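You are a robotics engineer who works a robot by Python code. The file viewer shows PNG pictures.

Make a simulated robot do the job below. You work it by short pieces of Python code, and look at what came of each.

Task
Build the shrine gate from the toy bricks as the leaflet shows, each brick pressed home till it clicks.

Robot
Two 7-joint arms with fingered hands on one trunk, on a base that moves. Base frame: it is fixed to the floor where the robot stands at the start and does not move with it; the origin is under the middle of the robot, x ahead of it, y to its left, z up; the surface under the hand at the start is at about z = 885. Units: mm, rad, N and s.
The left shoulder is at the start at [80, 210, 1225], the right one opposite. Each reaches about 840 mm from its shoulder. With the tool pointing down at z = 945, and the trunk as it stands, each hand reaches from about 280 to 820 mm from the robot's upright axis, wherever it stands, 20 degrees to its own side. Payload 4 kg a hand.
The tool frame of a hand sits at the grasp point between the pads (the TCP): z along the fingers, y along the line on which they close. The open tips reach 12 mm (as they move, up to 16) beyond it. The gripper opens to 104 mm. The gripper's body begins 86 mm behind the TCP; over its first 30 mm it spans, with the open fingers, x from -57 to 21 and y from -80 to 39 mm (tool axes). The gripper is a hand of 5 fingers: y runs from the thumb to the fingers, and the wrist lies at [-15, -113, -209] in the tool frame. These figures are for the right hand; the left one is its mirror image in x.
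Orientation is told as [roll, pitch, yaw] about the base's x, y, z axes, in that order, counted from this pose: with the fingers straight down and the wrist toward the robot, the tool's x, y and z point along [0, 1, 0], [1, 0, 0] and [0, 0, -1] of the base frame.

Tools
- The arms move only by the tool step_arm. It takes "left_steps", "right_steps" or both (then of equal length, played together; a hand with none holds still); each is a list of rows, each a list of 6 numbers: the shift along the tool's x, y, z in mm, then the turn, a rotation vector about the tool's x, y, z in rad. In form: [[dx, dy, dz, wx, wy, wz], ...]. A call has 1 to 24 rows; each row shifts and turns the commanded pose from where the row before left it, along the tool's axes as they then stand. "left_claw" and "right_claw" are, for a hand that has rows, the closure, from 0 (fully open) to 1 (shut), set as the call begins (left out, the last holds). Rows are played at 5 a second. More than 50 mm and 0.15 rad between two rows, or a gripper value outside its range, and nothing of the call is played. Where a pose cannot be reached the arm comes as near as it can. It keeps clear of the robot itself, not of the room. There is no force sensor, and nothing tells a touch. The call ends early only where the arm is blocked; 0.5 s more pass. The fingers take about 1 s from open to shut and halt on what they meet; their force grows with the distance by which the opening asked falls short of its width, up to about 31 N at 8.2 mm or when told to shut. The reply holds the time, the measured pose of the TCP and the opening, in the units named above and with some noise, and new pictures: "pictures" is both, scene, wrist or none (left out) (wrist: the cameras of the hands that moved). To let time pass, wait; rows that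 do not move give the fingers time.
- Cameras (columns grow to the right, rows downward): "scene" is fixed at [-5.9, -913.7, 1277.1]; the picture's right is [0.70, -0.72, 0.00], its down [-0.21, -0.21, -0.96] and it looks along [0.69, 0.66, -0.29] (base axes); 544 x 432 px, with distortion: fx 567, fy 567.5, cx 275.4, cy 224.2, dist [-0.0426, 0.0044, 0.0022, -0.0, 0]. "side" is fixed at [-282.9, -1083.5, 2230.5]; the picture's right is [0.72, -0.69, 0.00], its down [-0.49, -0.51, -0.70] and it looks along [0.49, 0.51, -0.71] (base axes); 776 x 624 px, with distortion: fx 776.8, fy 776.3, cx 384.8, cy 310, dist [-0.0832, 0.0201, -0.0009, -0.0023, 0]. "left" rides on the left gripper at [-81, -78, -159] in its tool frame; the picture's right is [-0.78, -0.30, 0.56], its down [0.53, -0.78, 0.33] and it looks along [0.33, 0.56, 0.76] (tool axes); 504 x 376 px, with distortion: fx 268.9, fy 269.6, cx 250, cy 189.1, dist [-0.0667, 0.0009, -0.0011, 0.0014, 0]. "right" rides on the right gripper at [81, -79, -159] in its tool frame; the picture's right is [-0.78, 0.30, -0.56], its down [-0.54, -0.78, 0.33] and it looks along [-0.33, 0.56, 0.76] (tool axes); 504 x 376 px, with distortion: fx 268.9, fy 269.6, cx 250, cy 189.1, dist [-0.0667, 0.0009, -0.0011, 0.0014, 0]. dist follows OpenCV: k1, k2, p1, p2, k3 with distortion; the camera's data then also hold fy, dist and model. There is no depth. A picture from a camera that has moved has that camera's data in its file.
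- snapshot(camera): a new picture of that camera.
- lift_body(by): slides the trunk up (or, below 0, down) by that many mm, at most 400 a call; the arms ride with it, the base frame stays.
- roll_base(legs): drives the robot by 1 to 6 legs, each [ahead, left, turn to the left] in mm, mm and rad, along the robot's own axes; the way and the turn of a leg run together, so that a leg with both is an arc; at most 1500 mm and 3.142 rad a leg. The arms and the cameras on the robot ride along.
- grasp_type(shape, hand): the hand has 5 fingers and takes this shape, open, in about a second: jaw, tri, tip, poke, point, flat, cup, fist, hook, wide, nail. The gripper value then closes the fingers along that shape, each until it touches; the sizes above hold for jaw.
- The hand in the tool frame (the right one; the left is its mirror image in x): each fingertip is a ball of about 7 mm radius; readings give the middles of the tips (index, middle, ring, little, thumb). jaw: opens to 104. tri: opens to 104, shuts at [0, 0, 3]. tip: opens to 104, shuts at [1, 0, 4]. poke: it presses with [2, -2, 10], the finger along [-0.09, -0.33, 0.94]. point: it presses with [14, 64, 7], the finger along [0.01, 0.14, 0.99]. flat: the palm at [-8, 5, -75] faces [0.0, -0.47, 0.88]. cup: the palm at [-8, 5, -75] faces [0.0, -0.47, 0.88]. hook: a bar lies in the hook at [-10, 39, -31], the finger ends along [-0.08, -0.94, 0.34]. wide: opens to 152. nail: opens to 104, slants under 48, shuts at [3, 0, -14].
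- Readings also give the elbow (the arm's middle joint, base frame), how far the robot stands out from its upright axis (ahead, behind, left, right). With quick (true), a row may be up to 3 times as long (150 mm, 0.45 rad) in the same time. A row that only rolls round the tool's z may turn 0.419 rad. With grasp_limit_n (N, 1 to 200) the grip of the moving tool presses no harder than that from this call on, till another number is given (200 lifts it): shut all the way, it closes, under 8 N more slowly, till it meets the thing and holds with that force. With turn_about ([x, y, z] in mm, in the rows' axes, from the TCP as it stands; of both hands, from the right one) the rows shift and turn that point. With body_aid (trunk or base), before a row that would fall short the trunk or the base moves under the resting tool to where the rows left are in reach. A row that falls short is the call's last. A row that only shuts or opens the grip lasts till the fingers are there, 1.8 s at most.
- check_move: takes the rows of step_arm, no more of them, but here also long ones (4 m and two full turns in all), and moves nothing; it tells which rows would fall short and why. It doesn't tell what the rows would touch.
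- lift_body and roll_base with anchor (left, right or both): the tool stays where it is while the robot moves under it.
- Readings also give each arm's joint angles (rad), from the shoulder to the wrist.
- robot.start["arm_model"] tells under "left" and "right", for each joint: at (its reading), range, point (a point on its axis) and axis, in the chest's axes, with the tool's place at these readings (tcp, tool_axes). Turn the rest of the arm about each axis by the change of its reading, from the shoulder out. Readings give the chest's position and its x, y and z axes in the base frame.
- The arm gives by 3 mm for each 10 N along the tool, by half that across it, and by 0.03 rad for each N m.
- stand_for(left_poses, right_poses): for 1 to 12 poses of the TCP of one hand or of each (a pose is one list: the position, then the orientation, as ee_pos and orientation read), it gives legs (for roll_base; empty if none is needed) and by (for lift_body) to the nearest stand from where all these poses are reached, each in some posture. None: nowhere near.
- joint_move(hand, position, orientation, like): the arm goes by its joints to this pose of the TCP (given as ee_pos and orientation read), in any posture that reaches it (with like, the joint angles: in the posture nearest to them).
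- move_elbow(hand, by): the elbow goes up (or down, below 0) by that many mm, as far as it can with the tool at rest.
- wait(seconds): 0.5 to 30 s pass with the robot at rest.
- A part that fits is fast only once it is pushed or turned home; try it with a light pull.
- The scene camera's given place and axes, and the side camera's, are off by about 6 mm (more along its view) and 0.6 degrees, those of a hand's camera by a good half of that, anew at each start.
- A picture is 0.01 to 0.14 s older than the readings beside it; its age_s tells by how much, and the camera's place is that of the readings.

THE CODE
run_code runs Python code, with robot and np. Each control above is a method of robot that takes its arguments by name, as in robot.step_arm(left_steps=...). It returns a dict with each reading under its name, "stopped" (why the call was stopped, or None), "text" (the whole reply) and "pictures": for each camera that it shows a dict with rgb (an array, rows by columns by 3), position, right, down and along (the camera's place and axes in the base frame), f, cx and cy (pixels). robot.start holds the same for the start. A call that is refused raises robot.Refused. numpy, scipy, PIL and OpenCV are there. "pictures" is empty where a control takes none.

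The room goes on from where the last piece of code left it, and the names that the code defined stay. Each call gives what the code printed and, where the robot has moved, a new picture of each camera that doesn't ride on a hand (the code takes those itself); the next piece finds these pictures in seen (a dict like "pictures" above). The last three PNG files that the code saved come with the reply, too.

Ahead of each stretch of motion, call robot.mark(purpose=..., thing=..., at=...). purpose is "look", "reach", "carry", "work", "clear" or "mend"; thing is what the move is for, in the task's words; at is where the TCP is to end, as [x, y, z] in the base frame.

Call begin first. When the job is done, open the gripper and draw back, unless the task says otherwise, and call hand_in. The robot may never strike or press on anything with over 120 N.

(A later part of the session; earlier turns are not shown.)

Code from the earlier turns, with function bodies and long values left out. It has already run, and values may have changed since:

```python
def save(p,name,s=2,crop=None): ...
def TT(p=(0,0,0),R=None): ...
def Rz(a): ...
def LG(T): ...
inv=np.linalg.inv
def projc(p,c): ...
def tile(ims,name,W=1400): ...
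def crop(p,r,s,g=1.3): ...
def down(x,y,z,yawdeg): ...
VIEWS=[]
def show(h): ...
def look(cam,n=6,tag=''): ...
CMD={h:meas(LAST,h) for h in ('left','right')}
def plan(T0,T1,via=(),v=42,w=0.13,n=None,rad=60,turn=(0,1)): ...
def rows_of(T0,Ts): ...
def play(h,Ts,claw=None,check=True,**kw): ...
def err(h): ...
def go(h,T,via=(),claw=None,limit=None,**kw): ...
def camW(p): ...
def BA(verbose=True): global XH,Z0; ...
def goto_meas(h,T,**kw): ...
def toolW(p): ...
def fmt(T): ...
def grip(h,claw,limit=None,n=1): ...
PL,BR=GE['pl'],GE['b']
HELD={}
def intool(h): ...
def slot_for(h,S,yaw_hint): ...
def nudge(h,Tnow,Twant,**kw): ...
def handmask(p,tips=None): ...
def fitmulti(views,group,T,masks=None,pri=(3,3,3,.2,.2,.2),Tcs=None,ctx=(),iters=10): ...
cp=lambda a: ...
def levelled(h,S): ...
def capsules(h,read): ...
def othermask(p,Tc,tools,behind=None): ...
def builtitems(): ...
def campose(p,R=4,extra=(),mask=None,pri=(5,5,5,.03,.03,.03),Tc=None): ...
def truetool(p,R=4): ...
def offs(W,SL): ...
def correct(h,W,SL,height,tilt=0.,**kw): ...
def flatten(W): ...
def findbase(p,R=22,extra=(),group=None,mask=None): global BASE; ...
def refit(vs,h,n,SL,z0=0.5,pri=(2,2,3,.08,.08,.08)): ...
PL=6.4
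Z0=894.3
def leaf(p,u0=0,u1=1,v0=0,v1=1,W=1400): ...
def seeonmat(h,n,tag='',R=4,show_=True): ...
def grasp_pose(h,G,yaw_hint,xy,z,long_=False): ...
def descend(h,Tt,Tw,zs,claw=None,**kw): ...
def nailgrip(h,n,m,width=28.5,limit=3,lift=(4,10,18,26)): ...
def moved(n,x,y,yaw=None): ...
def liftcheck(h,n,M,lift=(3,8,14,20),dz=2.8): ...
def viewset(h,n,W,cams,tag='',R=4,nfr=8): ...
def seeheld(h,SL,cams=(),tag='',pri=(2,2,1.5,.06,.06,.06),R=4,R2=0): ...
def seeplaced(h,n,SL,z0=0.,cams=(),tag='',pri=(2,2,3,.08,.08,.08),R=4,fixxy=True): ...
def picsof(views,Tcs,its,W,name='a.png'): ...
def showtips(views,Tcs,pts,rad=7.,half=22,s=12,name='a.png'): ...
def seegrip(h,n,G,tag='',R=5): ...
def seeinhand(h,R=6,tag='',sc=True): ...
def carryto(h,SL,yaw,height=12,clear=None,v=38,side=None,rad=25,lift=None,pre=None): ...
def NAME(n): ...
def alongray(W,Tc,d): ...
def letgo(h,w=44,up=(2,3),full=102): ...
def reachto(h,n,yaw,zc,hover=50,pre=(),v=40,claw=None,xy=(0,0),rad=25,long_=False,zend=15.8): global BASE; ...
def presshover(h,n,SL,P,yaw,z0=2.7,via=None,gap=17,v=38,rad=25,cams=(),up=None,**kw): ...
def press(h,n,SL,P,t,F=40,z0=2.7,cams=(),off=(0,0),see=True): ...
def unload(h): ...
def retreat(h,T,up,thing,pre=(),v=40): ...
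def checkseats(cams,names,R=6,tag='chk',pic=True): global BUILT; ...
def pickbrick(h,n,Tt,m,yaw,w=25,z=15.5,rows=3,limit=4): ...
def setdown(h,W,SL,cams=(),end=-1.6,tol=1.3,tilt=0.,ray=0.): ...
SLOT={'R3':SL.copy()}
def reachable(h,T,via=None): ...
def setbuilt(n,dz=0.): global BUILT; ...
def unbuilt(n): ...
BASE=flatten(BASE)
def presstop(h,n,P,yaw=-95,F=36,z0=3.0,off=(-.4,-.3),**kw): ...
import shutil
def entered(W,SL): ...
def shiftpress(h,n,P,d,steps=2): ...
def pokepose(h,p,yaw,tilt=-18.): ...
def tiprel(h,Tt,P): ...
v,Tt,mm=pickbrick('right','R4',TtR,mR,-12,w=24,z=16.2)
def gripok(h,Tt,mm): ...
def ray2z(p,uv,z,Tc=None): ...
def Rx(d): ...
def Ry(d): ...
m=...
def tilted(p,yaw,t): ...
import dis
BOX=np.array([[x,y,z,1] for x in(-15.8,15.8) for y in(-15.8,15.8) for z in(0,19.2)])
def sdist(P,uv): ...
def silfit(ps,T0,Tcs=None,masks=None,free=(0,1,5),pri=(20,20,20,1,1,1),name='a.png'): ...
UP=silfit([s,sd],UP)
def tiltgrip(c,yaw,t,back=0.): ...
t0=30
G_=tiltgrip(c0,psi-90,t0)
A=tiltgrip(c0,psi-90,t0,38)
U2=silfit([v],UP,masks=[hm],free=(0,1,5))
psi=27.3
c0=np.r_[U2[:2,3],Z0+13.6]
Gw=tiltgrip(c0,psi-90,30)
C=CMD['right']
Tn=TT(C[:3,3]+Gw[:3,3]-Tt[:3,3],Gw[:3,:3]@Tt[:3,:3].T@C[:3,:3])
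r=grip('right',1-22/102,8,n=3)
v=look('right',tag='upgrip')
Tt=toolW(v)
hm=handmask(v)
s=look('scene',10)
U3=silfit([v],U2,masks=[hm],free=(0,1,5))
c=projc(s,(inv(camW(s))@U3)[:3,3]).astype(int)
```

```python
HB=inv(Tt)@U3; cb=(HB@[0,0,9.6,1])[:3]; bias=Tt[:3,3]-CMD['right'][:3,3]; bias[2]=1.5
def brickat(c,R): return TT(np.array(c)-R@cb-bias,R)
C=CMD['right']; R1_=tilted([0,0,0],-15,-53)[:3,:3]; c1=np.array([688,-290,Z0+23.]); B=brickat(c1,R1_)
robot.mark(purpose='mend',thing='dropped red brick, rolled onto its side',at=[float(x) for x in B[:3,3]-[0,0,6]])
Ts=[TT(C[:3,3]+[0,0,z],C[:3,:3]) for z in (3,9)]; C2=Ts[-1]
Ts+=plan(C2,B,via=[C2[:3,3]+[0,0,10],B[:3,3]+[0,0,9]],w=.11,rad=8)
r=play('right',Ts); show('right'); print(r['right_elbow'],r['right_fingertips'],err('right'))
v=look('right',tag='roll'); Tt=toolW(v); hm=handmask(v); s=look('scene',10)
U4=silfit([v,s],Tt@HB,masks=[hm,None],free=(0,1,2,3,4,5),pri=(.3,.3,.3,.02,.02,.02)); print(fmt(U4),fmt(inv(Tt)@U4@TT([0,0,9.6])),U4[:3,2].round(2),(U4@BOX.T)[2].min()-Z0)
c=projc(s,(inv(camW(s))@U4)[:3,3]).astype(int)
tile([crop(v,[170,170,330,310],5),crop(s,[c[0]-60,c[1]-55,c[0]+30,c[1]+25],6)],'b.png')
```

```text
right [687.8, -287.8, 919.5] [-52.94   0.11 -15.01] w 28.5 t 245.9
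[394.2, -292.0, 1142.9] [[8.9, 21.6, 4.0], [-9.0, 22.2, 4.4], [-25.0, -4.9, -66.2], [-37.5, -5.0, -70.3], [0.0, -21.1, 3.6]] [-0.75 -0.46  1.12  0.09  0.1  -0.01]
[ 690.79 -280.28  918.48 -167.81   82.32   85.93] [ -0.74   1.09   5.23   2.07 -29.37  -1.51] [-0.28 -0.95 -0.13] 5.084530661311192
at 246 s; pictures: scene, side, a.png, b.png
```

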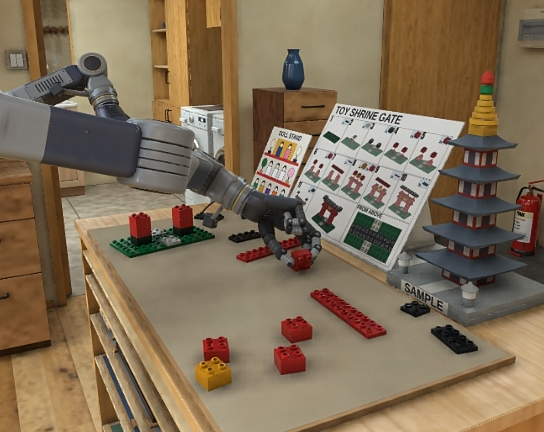

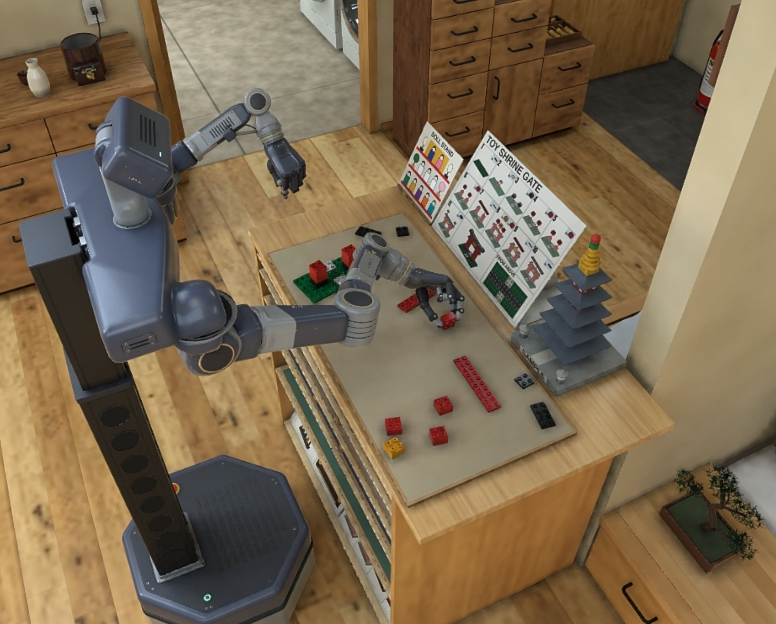

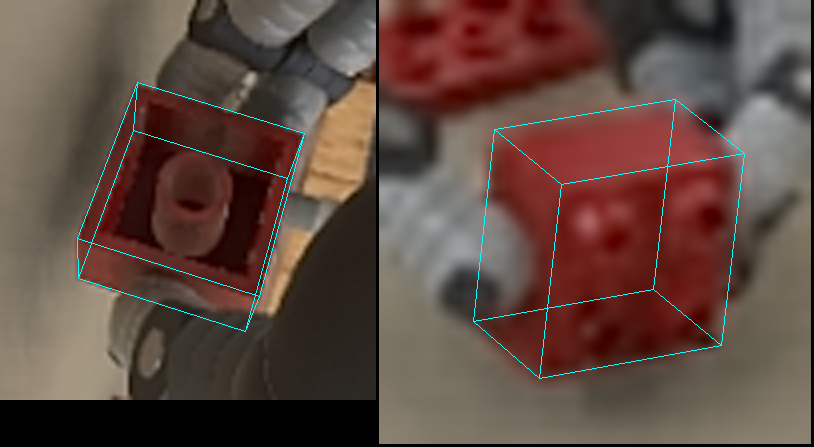

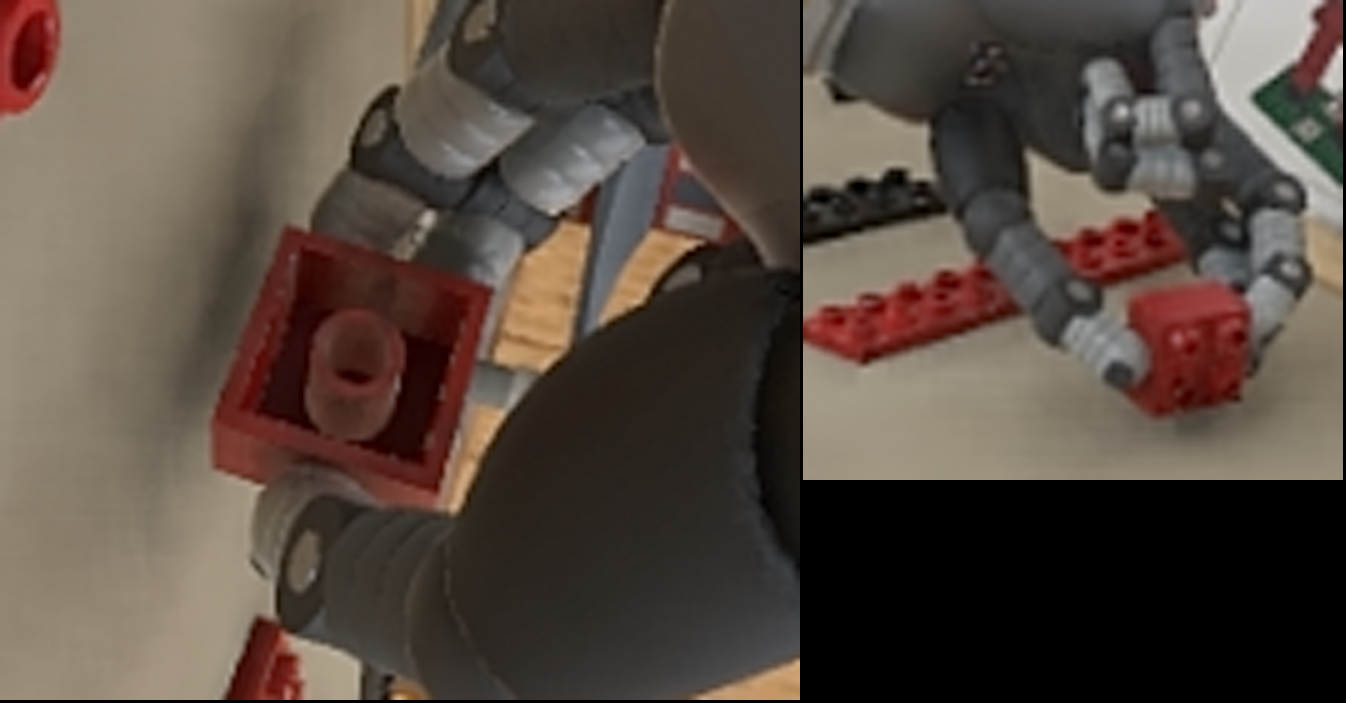

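```python
C=CMD['right']; R2_=tilted([0,0,0],-15,-55)[:3,:3]; cw=C[:3,3]+C[:3,:3]@cb
D=TT(cw-[0,0,5.4]-R2_@cb,R2_)
r=play('right',plan(C,D,v=3)); print(err('right'))
r=grip('right',1-48/102,n=2)
s=look('scene',10); sd=look('side',10); v=look('right'); 
u_=np.array([np.cos(np.radians(-16)),np.sin(np.radians(-16)),0]); w_=np.array([-u_[1],u_[0],0])
cs=(U4@[0,0,9.6,1])[:3]; cs[2]=Z0+15.8
SD=TT(cs+9.6*w_,np.c_[u_,[0,0,1],-w_]); print(np.linalg.det(SD[:3,:3]))
SD=silfit([v,s],SD,masks=[handmask(v),None],free=(0,1,5)); print(SD.round(2))
```

```text
[-0.87  1.57  0.55 -0.23  0.06 -0.01]
right [687.8, -285.8, 913.2] [-55.18  -0.06 -15.07] w 48.9 t 248.5
  tips [[8.8, 31.2, 3.6], [-8.6, 31.5, 3.6]] [0.1, -32.2, 2.8] err [-0.77  1.47  0.35 -0.18 -0.01 -0.07]
1.0
[[   0.98    0.     -0.21  689.06]
 [  -0.21    0.     -0.98 -279.34]
 [   0.      1.      0.    910.58]
 [   0.      0.      0.      1.  ]]
at 249 s; pictures: scene, side, a.png
```

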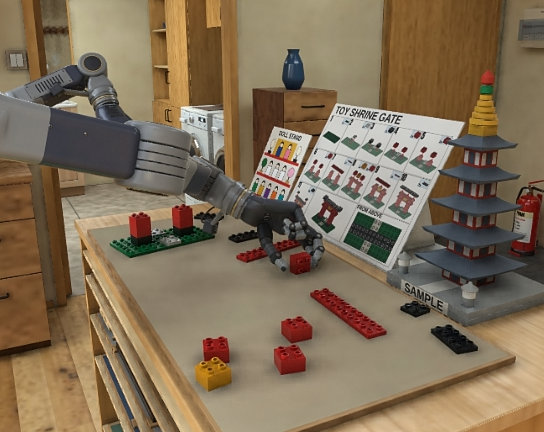

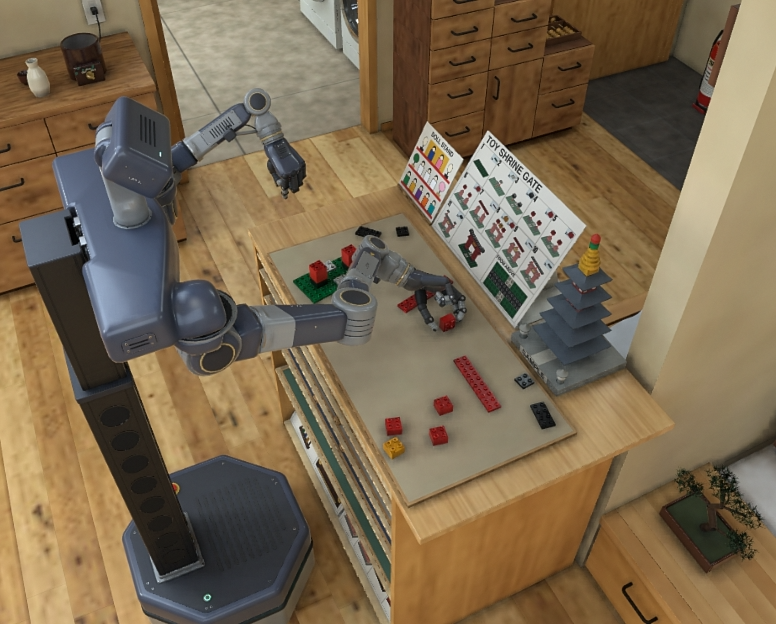

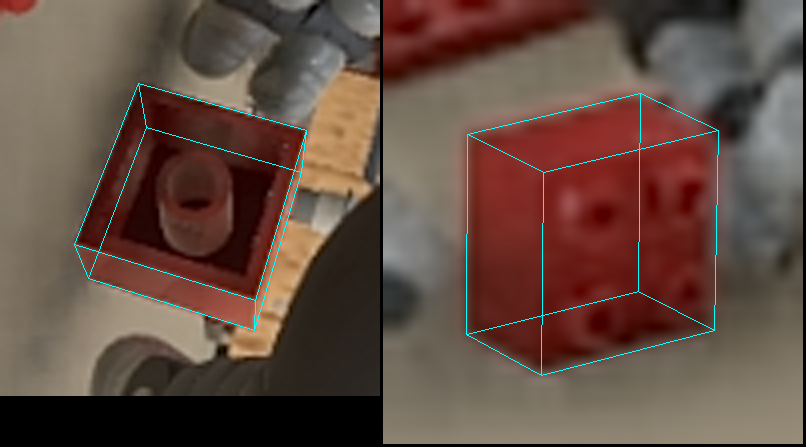

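```python
u_=SD[:3,0]; w_=-SD[:3,2]; piv=np.r_[SD[:2,3],Z0]; yaw=np.degrees(np.arctan2(u_[1],u_[0])); Rv=down(0,0,0,yaw)[:3,:3]; TH=np.array([0,-32,2.9]); b_=np.array([-.5,1,1])
def thumbat(u,w,z): return TT(piv+u*u_+w*w_+[0,0,z]-Rv@TH-b_,Rv)
C=CMD['right']; Ts=plan(C,thumbat(0,-39,25.5),via=[thumbat(-32,-44,28)[:3,3]],rad=10,v=12,w=.14,turn=(0,.72))
for a in (39,50,62,74,86): Ts.append(thumbat(0,-39.2*np.cos(np.radians(a)),38.6*np.sin(np.radians(a))))
G=TT(piv+16*w_,Rz(np.radians(yaw))); H=grasp_pose('right',G,yaw,(0,0),Z0+52); H[:3,3]-=b_
Ts+=[thumbat(0,6,46),thumbat(-12,13,51),thumbat(-26,16,51),H]
robot.mark(purpose='mend',thing='dropped red brick, tipped onto its base',at=[float(x) for x in H[:3,3]])
r=play('right',Ts); show('right'); print(len(Ts))
s=look('scene',10); v=look('right'); c=projc(s,(inv(camW(s))@G)[:3,3]).astype(int)
tile([crop(v,[0,0,504,376],2),crop(s,[c[0]-45,c[1]-55,c[0]+45,c[1]+25],4)],'b.png')
```

```text
right [691.4, -263.5, 946.6] [ -0.06  -0.11 -11.92] w 48.9 t 253.1
21
at 253 s; pictures: scene, side, b.png
```

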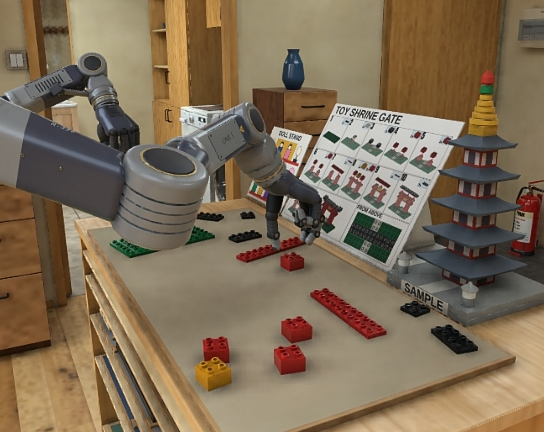

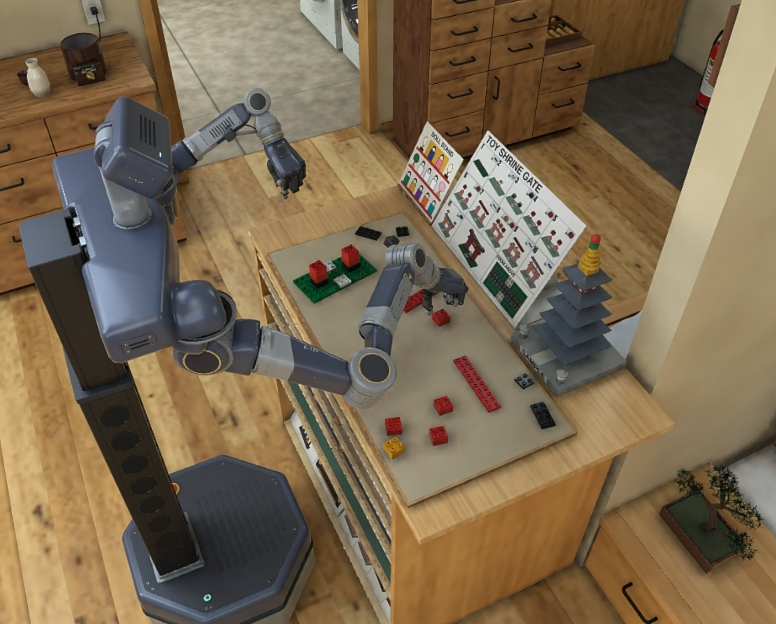

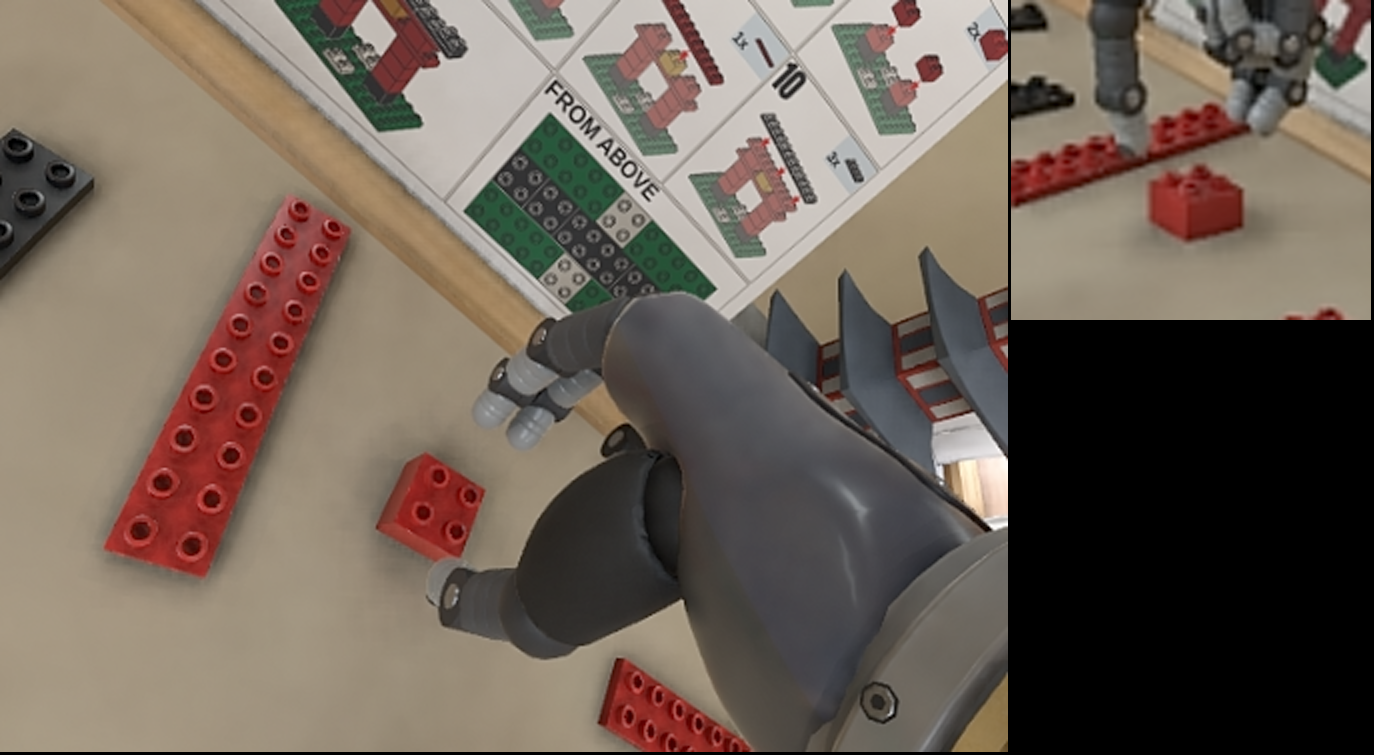

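```python
moved('R4',G[0,3],G[1,3],np.radians(yaw))
v,Tt,m=seeonmat('right','R4',tag='preR4b',R=6); BASE=flatten(BASE)
v,Tt,mm=pickbrick('right','R4',Tt,m,-12,w=22,z=14.0,limit=8); gripok('right',Tt,mm)
```

```text
Traceback (most recent call last):
  File "code136", line 2, in <module>
    v,Tt,m=seeonmat('right','R4',tag='preR4b',R=6); BASE=flatten(BASE)
           ~~~~~~~~^^^^^^^^^^^^^^^^^^^^^^^^^^^^^^^
  File "code63", line 4, in seeonmat
    v=look(h,tag=tag); o=survey(v,R=R,maxd=450,minvis=.6); BA(False); Tt=toolW(v)
                                                           ~~^^^^^^^
IndexError: only integers, slices (`:`), ellipsis (`...`), numpy.newaxis (`None`) and integer or boolean arrays are valid indices
at 253 s; pictures: none, as the robot has not moved
```

```python
import types
def names(f):
    out=set()
    def rec(c):
        out.update(c.co_names)
        for k in c.co_consts:
            if isinstance(k,types.CodeType): rec(k)
    rec(f.__code__); return [n for n in out if n in globals() and not isinstance(globals()[n],types.ModuleType)]
for f in ('BA','survey','pos','visible','measure','viewset','campose','handmask','fitmulti','othermask','capsules','search'): print(f,[(n,type(globals()[n]).__name__) for n in names(globals()[f])])
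import traceback
try: BA(False)
except Exception: traceback.print_exc()
```

```text
BA [('A', 'ndarray'), ('POS', 'dict'), ('MEAS', 'list'), ('sqrtm_', 'function'), ('XH', 'dict'), ('sig', 'dict'), ('Rz', 'function'), ('TT', 'function'), ('EX', 'function'), ('tile', 'function'), ('NOM', 'dict'), ('BALL', 'list'), ('SV', 'ndarray'), ('inv', '_ArrayFunctionDispatcher'), ('LG', 'function'), ('ZOBS', 'list'), ('camT', 'function'), ('projc', 'function'), ('Z0', 'float64'), ('VIEWS', 'list'), ('T', 'ndarray')]
survey [('visible', 'function'), ('POS', 'dict'), ('flat', 'function'), ('PC', 'dict'), ('measure', 'function'), ('MEAS', 'list'), ('item', 'function'), ('handmask', 'function'), ('ONMAT', 'list'), ('dist2', 'function')]
pos [('POS', 'dict')]
visible [('PC', 'dict'), ('inv', '_ArrayFunctionDispatcher'), ('T', 'ndarray'), ('handmask', 'function'), ('GE', 'dict'), ('camW', 'function'), ('projc', 'function')]
measure [('ST6', 'ndarray'), ('EX', 'function'), ('handmask', 'function'), ('Patch', 'type'), ('shifted', 'function'), ('gn', 'function'), ('inv', '_ArrayFunctionDispatcher'), ('m', 'dict'), ('camW', 'function'), ('search', 'function')]
viewset [('inv', '_ArrayFunctionDispatcher'), ('othermask', 'function'), ('item', 'function'), ('XH', 'dict'), ('NOM', 'dict'), ('campose', 'function'), ('look', 'function'), ('camW', 'function')]
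campose [('measure', 'function'), ('inv', '_ArrayFunctionDispatcher'), ('item', 'function'), ('BASE', 'ndarray'), ('BUILT', 'list')]
handmask [('XH', 'dict'), ('NOM', 'dict'), ('inv', '_ArrayFunctionDispatcher'), ('projc', 'function')]
fitmulti [('ST6', 'ndarray'), ('EX', 'function'), ('handmask', 'function'), ('Patch', 'type'), ('gn', 'function'), ('camW', 'function')]
othermask [('inv', '_ArrayFunctionDispatcher'), ('handmask', 'function'), ('projc', 'function'), ('capsules', 'function')]
capsules []
search [('HP', 'function'), ('rlabel', 'function'), ('Patch', 'type'), ('polys', 'function')]
Traceback (most recent call last):
  File "code137", line 11, in <module>
    try: BA(False)
         ~~^^^^^^^
  File "<string>", line 96, in BA
  File "<string>", line 95, in <lambda>
IndexError: only integers, slices (`:`), ellipsis (`...`), numpy.newaxis (`None`) and integer or boolean arrays are valid indices
at 253 s; pictures: none, as the robot has not moved
```

```python
def lg(c,out):
    for i in dis.get_instructions(c):
        if i.opname=='LOAD_GLOBAL': out.add(i.argval)
    for k in c.co_consts:
        if isinstance(k,types.CodeType): lg(k,out)
    return out
print(lg(BA.__code__,set()))
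srcs=[k for k,v in globals().items() if isinstance(v,str) and 'def BA' in v]; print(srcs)
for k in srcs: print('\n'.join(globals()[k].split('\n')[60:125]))
```

```text
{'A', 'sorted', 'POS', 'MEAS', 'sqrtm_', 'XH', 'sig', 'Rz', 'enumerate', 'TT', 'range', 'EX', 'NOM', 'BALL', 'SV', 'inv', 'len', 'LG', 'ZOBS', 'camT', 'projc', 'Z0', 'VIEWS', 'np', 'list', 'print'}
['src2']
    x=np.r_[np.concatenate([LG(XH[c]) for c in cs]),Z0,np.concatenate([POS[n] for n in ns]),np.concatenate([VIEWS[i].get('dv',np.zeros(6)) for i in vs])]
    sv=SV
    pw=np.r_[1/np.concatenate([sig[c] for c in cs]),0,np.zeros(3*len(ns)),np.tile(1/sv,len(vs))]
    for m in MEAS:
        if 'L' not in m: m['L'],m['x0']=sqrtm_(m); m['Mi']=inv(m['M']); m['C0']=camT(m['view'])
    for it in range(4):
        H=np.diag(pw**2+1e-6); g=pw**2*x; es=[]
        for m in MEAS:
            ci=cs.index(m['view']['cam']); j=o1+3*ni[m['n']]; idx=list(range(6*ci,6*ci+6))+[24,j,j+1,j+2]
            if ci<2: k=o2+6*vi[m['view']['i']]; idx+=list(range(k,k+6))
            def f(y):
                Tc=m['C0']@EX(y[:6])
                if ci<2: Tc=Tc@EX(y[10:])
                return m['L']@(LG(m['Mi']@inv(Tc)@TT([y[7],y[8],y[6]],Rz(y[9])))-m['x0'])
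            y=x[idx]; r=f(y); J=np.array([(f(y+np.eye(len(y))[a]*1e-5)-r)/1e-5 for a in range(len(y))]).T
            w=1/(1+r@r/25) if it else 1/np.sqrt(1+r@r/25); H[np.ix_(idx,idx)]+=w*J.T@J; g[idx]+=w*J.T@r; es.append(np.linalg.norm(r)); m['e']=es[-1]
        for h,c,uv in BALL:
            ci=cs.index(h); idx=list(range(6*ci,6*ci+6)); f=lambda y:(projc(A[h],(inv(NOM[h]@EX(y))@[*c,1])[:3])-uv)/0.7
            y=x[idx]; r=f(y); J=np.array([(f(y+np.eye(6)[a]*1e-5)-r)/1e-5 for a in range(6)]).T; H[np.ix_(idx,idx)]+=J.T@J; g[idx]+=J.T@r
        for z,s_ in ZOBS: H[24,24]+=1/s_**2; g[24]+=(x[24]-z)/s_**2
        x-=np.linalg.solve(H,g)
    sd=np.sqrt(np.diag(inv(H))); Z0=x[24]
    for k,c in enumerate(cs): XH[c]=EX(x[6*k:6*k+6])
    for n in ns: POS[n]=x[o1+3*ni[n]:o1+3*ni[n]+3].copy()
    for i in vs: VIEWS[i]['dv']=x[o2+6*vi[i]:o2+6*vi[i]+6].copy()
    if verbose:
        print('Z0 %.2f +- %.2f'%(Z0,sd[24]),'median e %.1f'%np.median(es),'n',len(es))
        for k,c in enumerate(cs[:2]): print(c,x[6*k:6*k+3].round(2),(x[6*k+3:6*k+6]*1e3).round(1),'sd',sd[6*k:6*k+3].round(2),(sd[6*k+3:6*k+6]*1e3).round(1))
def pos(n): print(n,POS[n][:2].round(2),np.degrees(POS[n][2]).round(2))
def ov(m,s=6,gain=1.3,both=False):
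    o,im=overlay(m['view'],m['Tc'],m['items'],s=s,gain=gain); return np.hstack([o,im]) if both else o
at 253 s; pictures: none, as the robot has not moved
```

```python
A={c:[v for v in VIEWS if v['cam']==c][0] for c in ('left','right','scene','side')}
used={}
for k,f in list(globals().items()):
    if isinstance(f,types.FunctionType) and f.__globals__ is globals():
        for n in lg(f.__code__,set()):
            if n in globals() and len(n)<=2 and not callable(globals()[n]) and not isinstance(globals()[n],types.ModuleType): used.setdefault(n,[]).append(k)
print(used)
v,Tt,m=seeonmat('right','R4',tag='preR4b',R=6); BASE=flatten(BASE); print(Z0)
v,Tt,mm=pickbrick('right','R4',Tt,m,-12,w=22,z=14.0,limit=8); gripok('right',Tt,mm)
```

```text
{'GE': ['polys', 'mk', 'fn', 'visible', 'dimfit', 'picsof'], 'A': ['mk', 'showall', 'BA'], 'PC': ['mk', 'showall', 'fn', 'dist2', 'item', 'visible', 'survey', 'dimfit', 'slot_for', 'moved', 'liftcheck', 'seeinhand', 'reachto'], 'R0': ['poseT', 'oriof'], 'AM': ['fk', 'ik', 'evalstand'], 'Z0': ['pk', 'flat', 'BA', 'flatten', 'reachto'], 'XH': ['handmask', 'camW', 'BA', 'balls', 'addball', 'toolW', 'intool', 'truetool', 'refit', 'nailgrip', 'liftcheck', 'viewset'], 'SV': ['BA'], 'LC': ['leaf'], 'cb': ['brickat'], 'u_': ['thumbat'], 'w_': ['thumbat'], 'b_': ['thumbat'], 'TH': ['thumbat'], 'Rv': ['thumbat']}
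R4 [ 692.8  -264.21  894.96   -0.04   -0.06  -13.39] 0.43 in tool [  -0.44    0.1    53.11 -179.83   -0.11   91.59] true-cmd [-0.21  1.16  2.28] [('L1', 0.8), ('R4', 1.1)]
894.959833193566
right [691.6, -265.9, 907.2] [ -0.17   0.11 -13.41] w 48.9 t 254.1
right [691.7, -265.7, 907.7] [ -0.17   0.   -13.41] w 30.2 t 255.6
  tips [[7.7, 20.5, 3.0], [-9.4, 20.9, 4.0]] [-0.2, -21.2, 1.8] err [-1.7  -0.24  1.02 -0.42 -0.07  0.18]
held [   0.99   -0.14   13.24 -178.68    0.66   89.87] 0.45 [0.18 0.17 0.31] moved [-1.62  0.05  0.04  1.26 -0.63  0.16]
grip span 41.9 ok
at 256 s; pictures: scene, side, a.png
```

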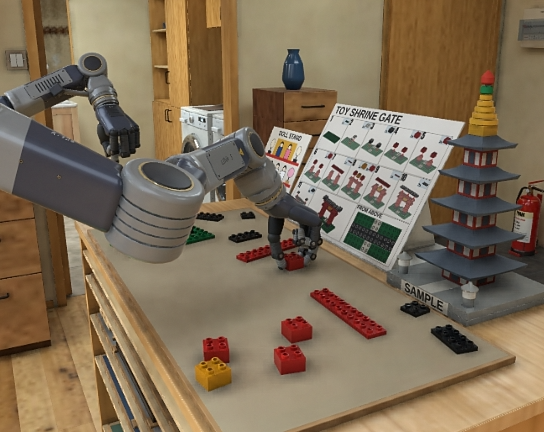

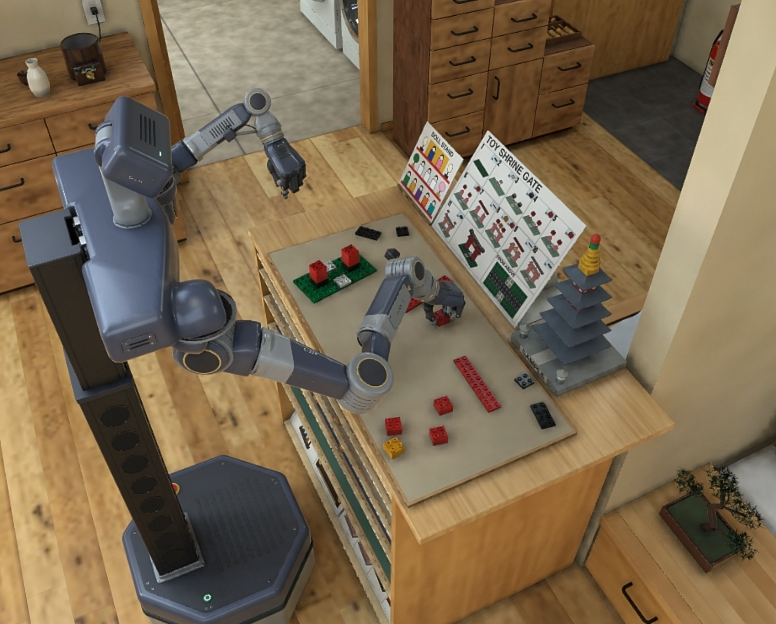

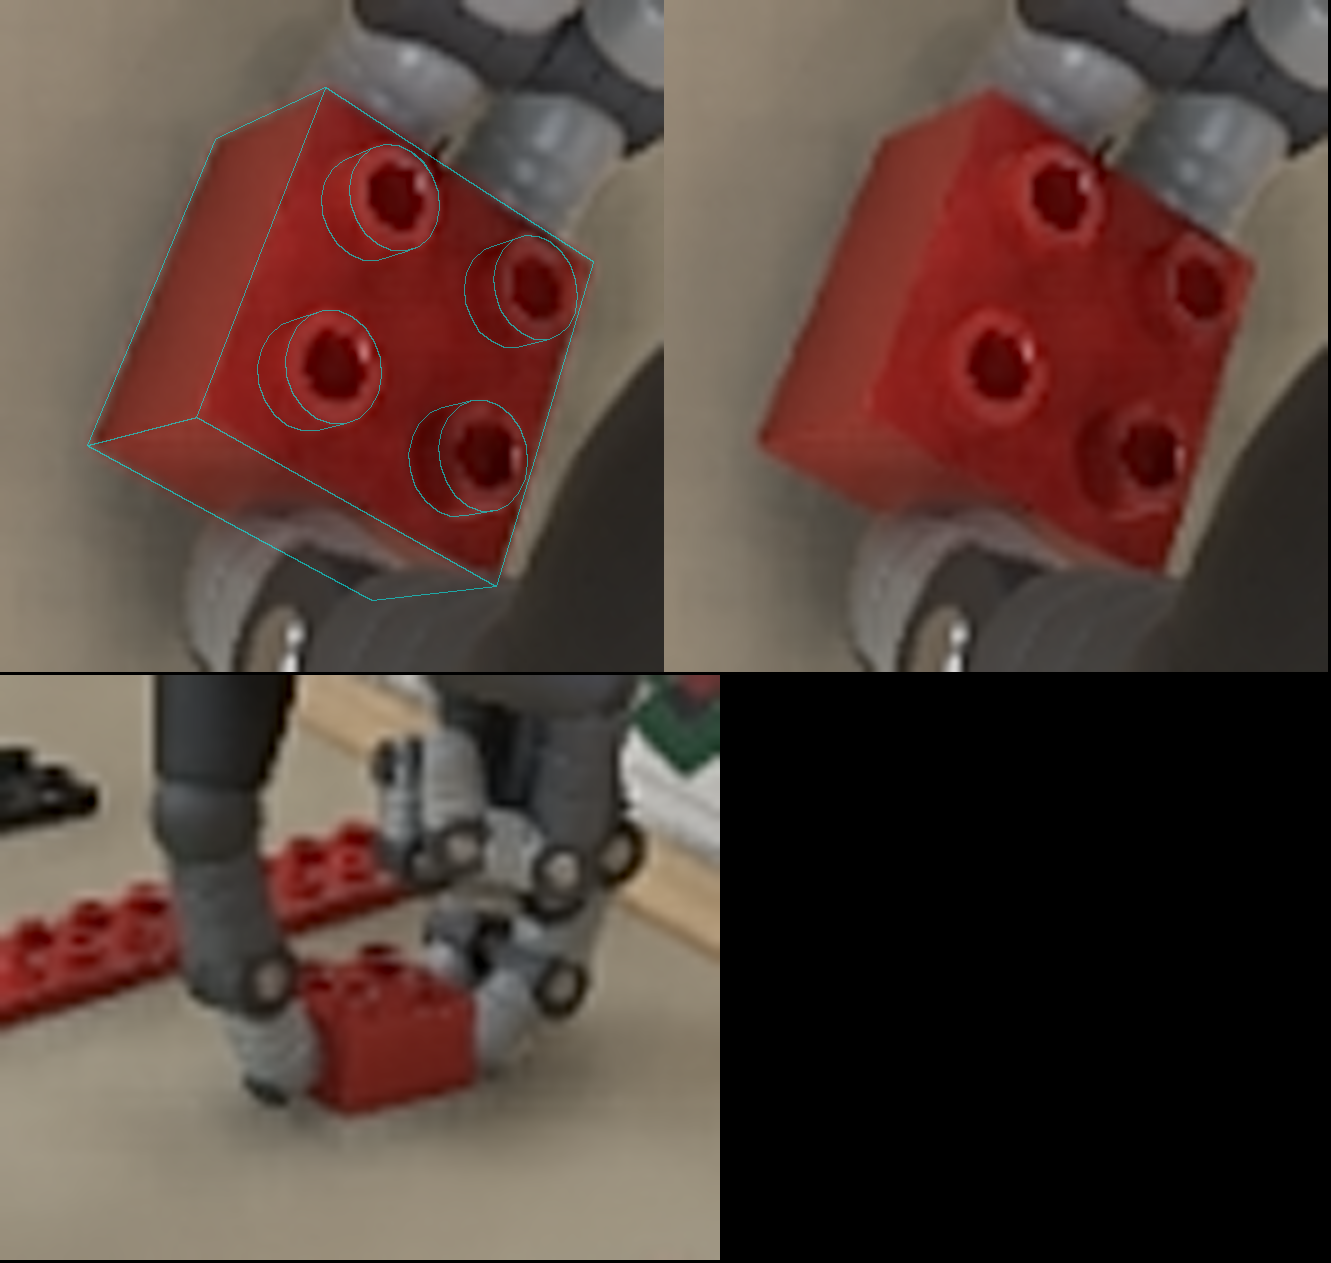

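```python
def liftlook(h,zs=(3,9,17,22)):
    C=CMD[h]; q0=fmt(intool(h)); robot.mark(purpose='carry',thing=NAME(HELD[h][0]),at=[float(x) for x in BASE[:3,3]+[0,0,90]])
    r=play(h,[TT(C[:3,3]+[0,0,z],C[:3,:3]) for z in zs]); show(h); print(r[h+'_fingertips'][:2],r[h+'_fingertips'][4])
    v,Tt,mm=seeinhand(h,R=4,tag='lift'); q1=fmt(intool(h)); d=q1-q0; d[3:]=(d[3:]+180)%360-180
    ok=np.abs(d[:3]).max()<2.2 and np.abs(d[3:]).max()<4 and mm['rms']<.62; print('change',d.round(2),'ok' if ok else 'NOT OK'); return ok
if liftlook('right'):
    shutil.copy('a.png','c.png')
    SL=carryto('right',TT([48,0,PL+3*BR]),-7,height=11,clear=998,lift=935,pre=[[672,-75,990]],v=34,rad=25)
    W,Tt,views,Tcs=seeheld('right',SL,cams=('left',),tag='R4h',R2=6)
```

```text
right [692.6, -264.1, 929.7] [ -0.06   0.   -13.41] w 30.1 t 256.9
[[9.0, 21.3, 2.6], [-9.4, 20.9, 4.0]] [-0.2, -21.2, 1.8]
held [   0.96   -0.04   13.51 -178.59    0.56   89.51] 0.4 [0.16 0.14 0.26]
change [-0.03  0.1   0.27  0.09 -0.1  -0.36] ok
right [659.6, 15.8, 981.3] [ 0.   -0.06 -7.16] w 30.2 t 259.5
  meas-cmd [-2.98  0.78 -0.87 -0.01 -0.06 -0.05]
[[9.0, 21.3, 2.6], [-9.4, 20.9, 4.0]] [-0.2, -21.2, 1.8] [407.8, -249.8, 1148.1]
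predicted [ 0.69 -1.62  9.84  1.26 -0.58 -0.02] basefit [0.38, 0.36]
seen [ 0.39 -1.37 10.22  1.42 -0.33  0.09] [0.14 0.12 0.17] [0.41, 0.52] in tool [   1.21   -0.34   13.13 -178.43    0.31   89.4 ]
true-cmd [-1.91 -0.45  0.14]
at 260 s; pictures: scene, side, c.png, a.png
```

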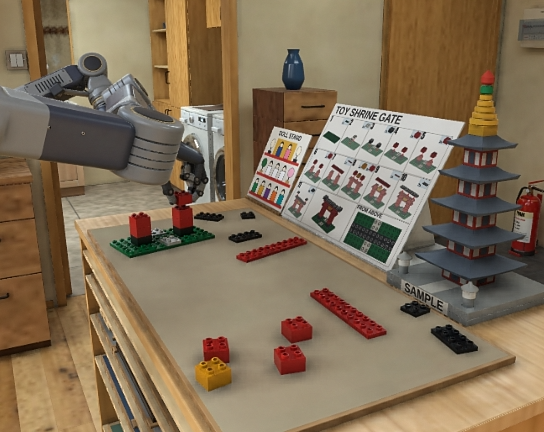

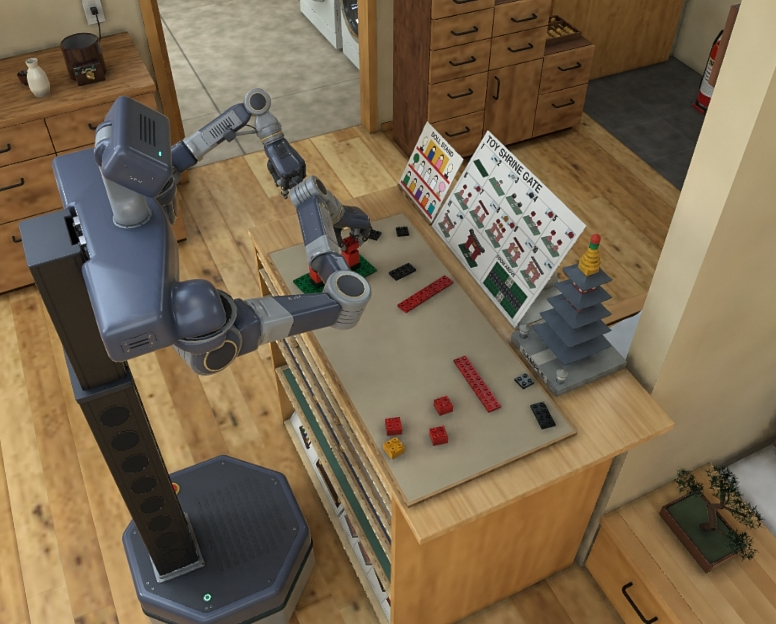

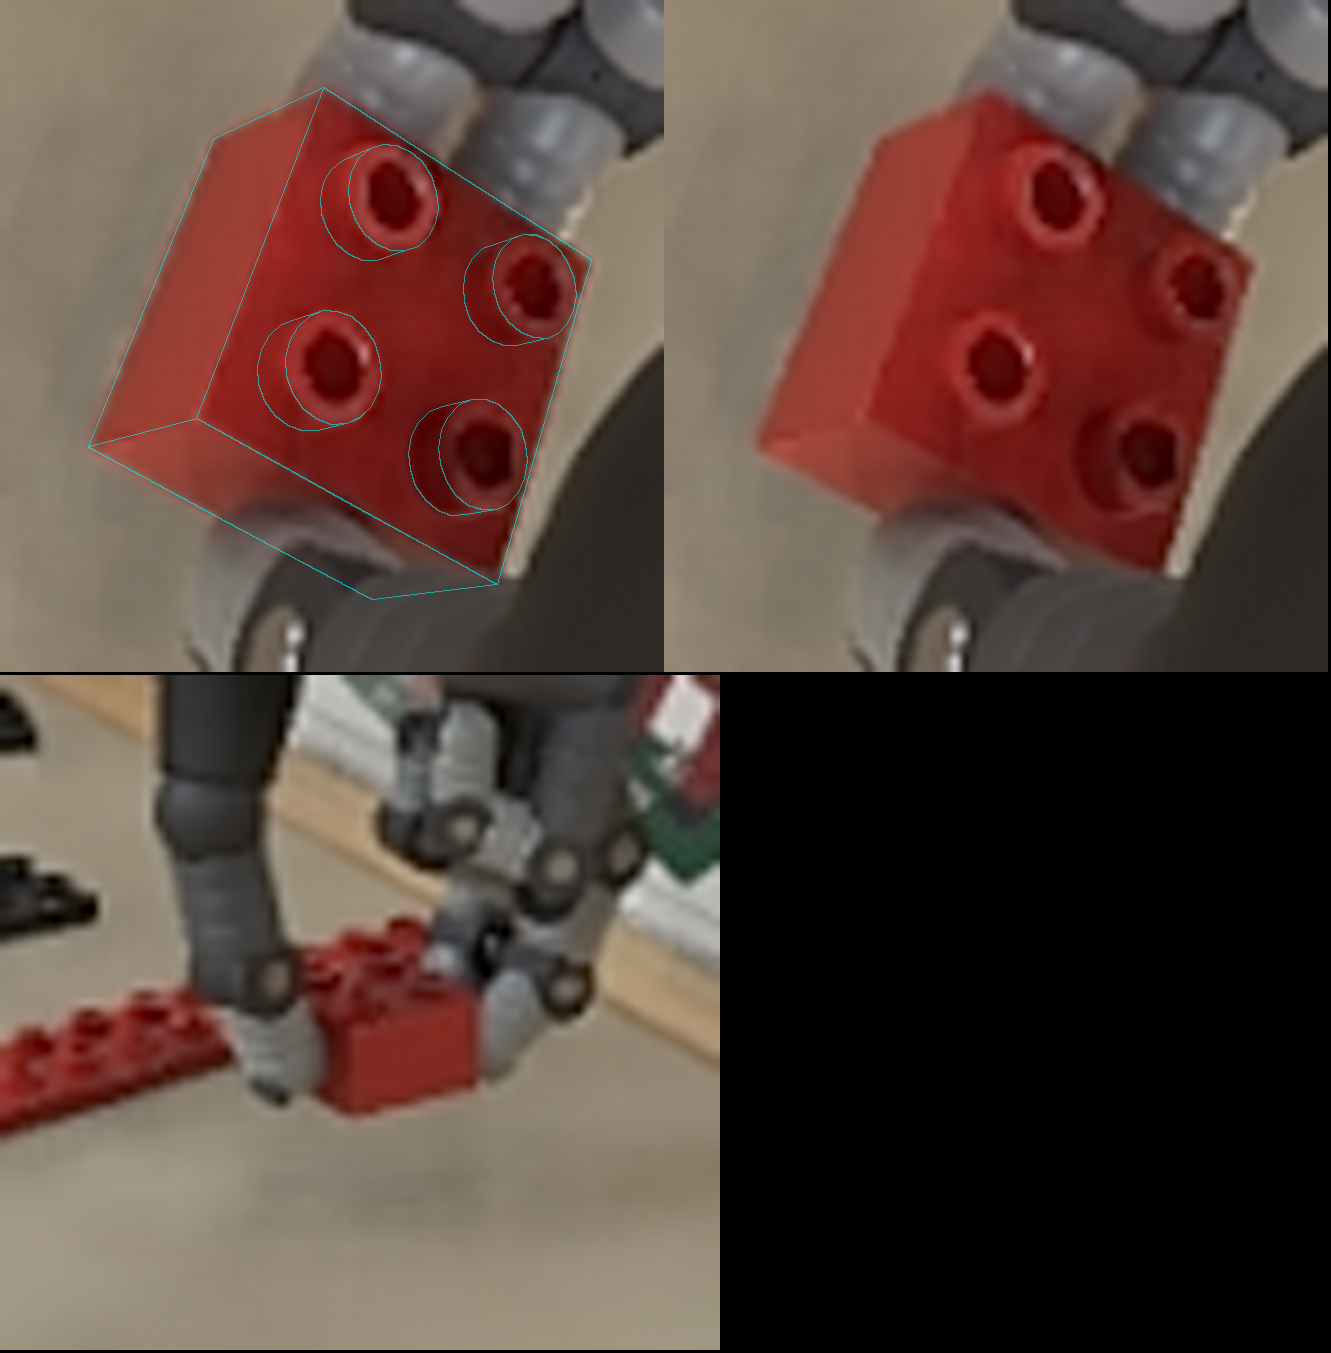

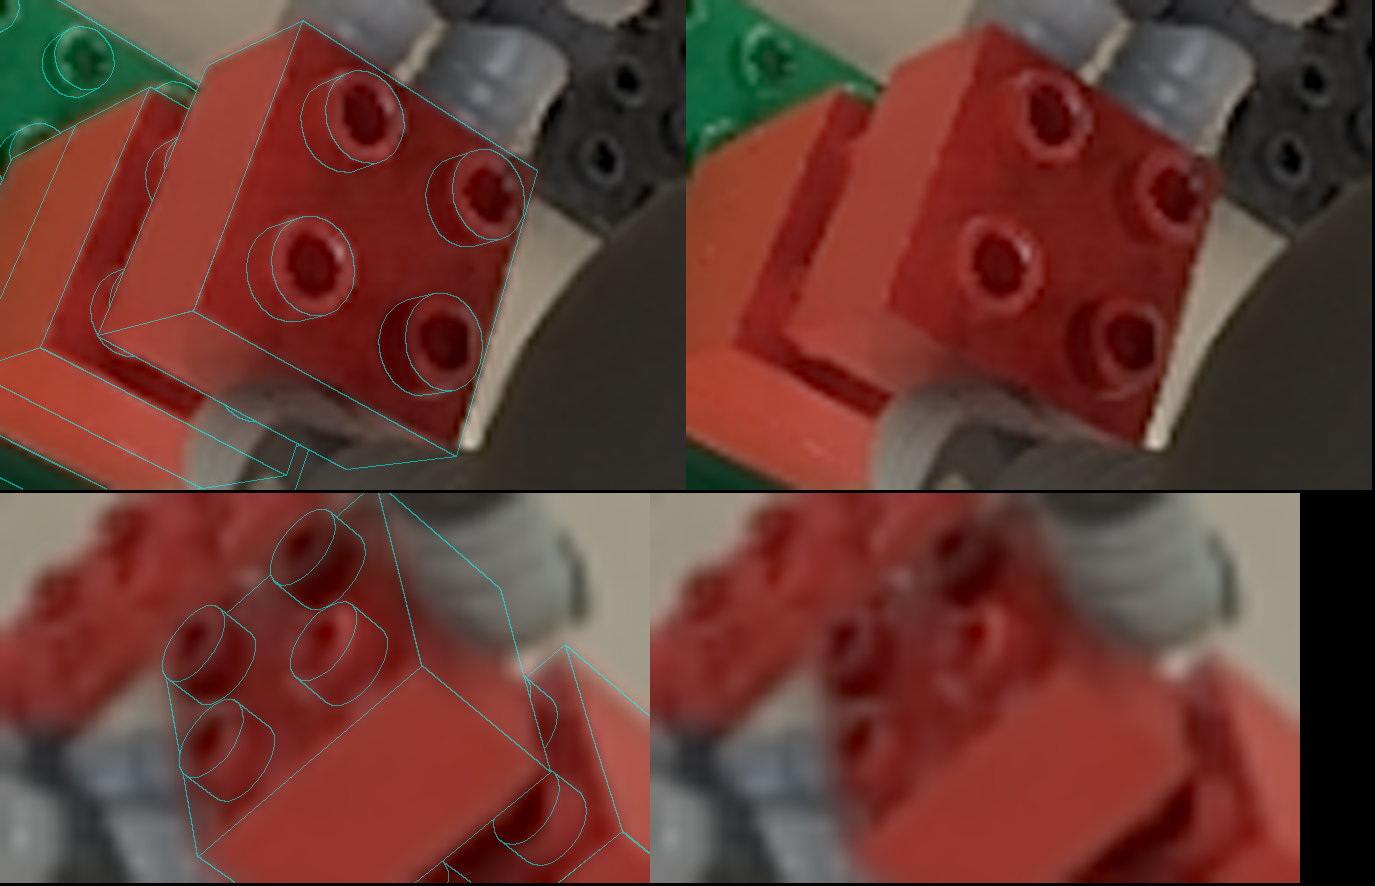

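```python
W,Tt,views,Tcs=setdown('right',W,SL,cams=('left',),end=-1.0); SLOT['R4']=SL.copy()
if entered(W,SL):
    letgo('right',up=(1.5,2.5)); setbuilt('R4',3.0)
    vR,TtR,mR=reachto('right','R6',-21,1020,v=44)
    vl=look('left',tag='R4rel'); findbase(vl,R=8)
```

```text
right [660.0, 17.6, 978.2] [ 0.   -0.06 -7.05] w 30.2 t 260.2
predicted [-0.06 -0.1   6.91  1.41 -0.36  0.19] basefit [0.35, 0.36]
seen [ 0.03 -0.07  6.72  1.78 -0.4   0.22] [0.13 0.1  0.15] [0.38, 0.43] in tool [   1.24   -0.25   13.32 -178.07    0.35   89.36]
true-cmd [-1.98 -0.54  1.45]
right [660.1, 16.7, 973.3] [ 0.   -0.17 -7.1 ] w 30.2 t 261.3
[[9.0, 21.3, 2.6], [-9.4, 20.9, 4.0]] [0.1, -21.1, 1.6] [-2.23  0.23  3.47 -0.02 -0.17  0.11]
seen [ 0.63 -0.59  2.4   0.7  -0.8   0.42] [0.16 0.12 0.19] [0.41, 0.41] basefit [0.37, 0.35]
   right [ 3.36  0.89 -0.41] 0.13 [0.42]
   left [2.83 0.49 0.81] 0.15 [0.4]
true-cmd [-1.66 -1.05  4.08]
in tool [   1.11   -0.07   12.55 -179.3     0.45   89.17]
entered
right [659.7, 17.7, 973.3] [-0.06  0.   -7.33] w 36.4 t 262.1
right [507.9, -447.4, 944.3] [  0.06  -0.17 -20.51] w 44.4 t 266.2
  meas-cmd [-0.03 -0.72  0.64 -0.01 -0.18  0.2 ]
[[9.1, 29.1, 3.9], [-7.5, 29.0, 3.6]] [0.5, -30.6, 3.0] [107.5, -473.6, 1082.4]
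R6 [ 505.43 -445.38  894.9    -0.03   -0.04  -20.72] 0.43 in tool [  0.13  -2.27  50.41 179.9   -0.11  90.35] true-cmd [-0.57  0.37  1.65] [('R6', 1.0), ('R7', 1.1), ('L2', 0.8), ('K2b', 3.8)]
BASE [612.43  24.24 896.06  -0.04  -0.06  -6.71] 0.36
at 266 s; pictures: scene, side, a.png, b.png
```

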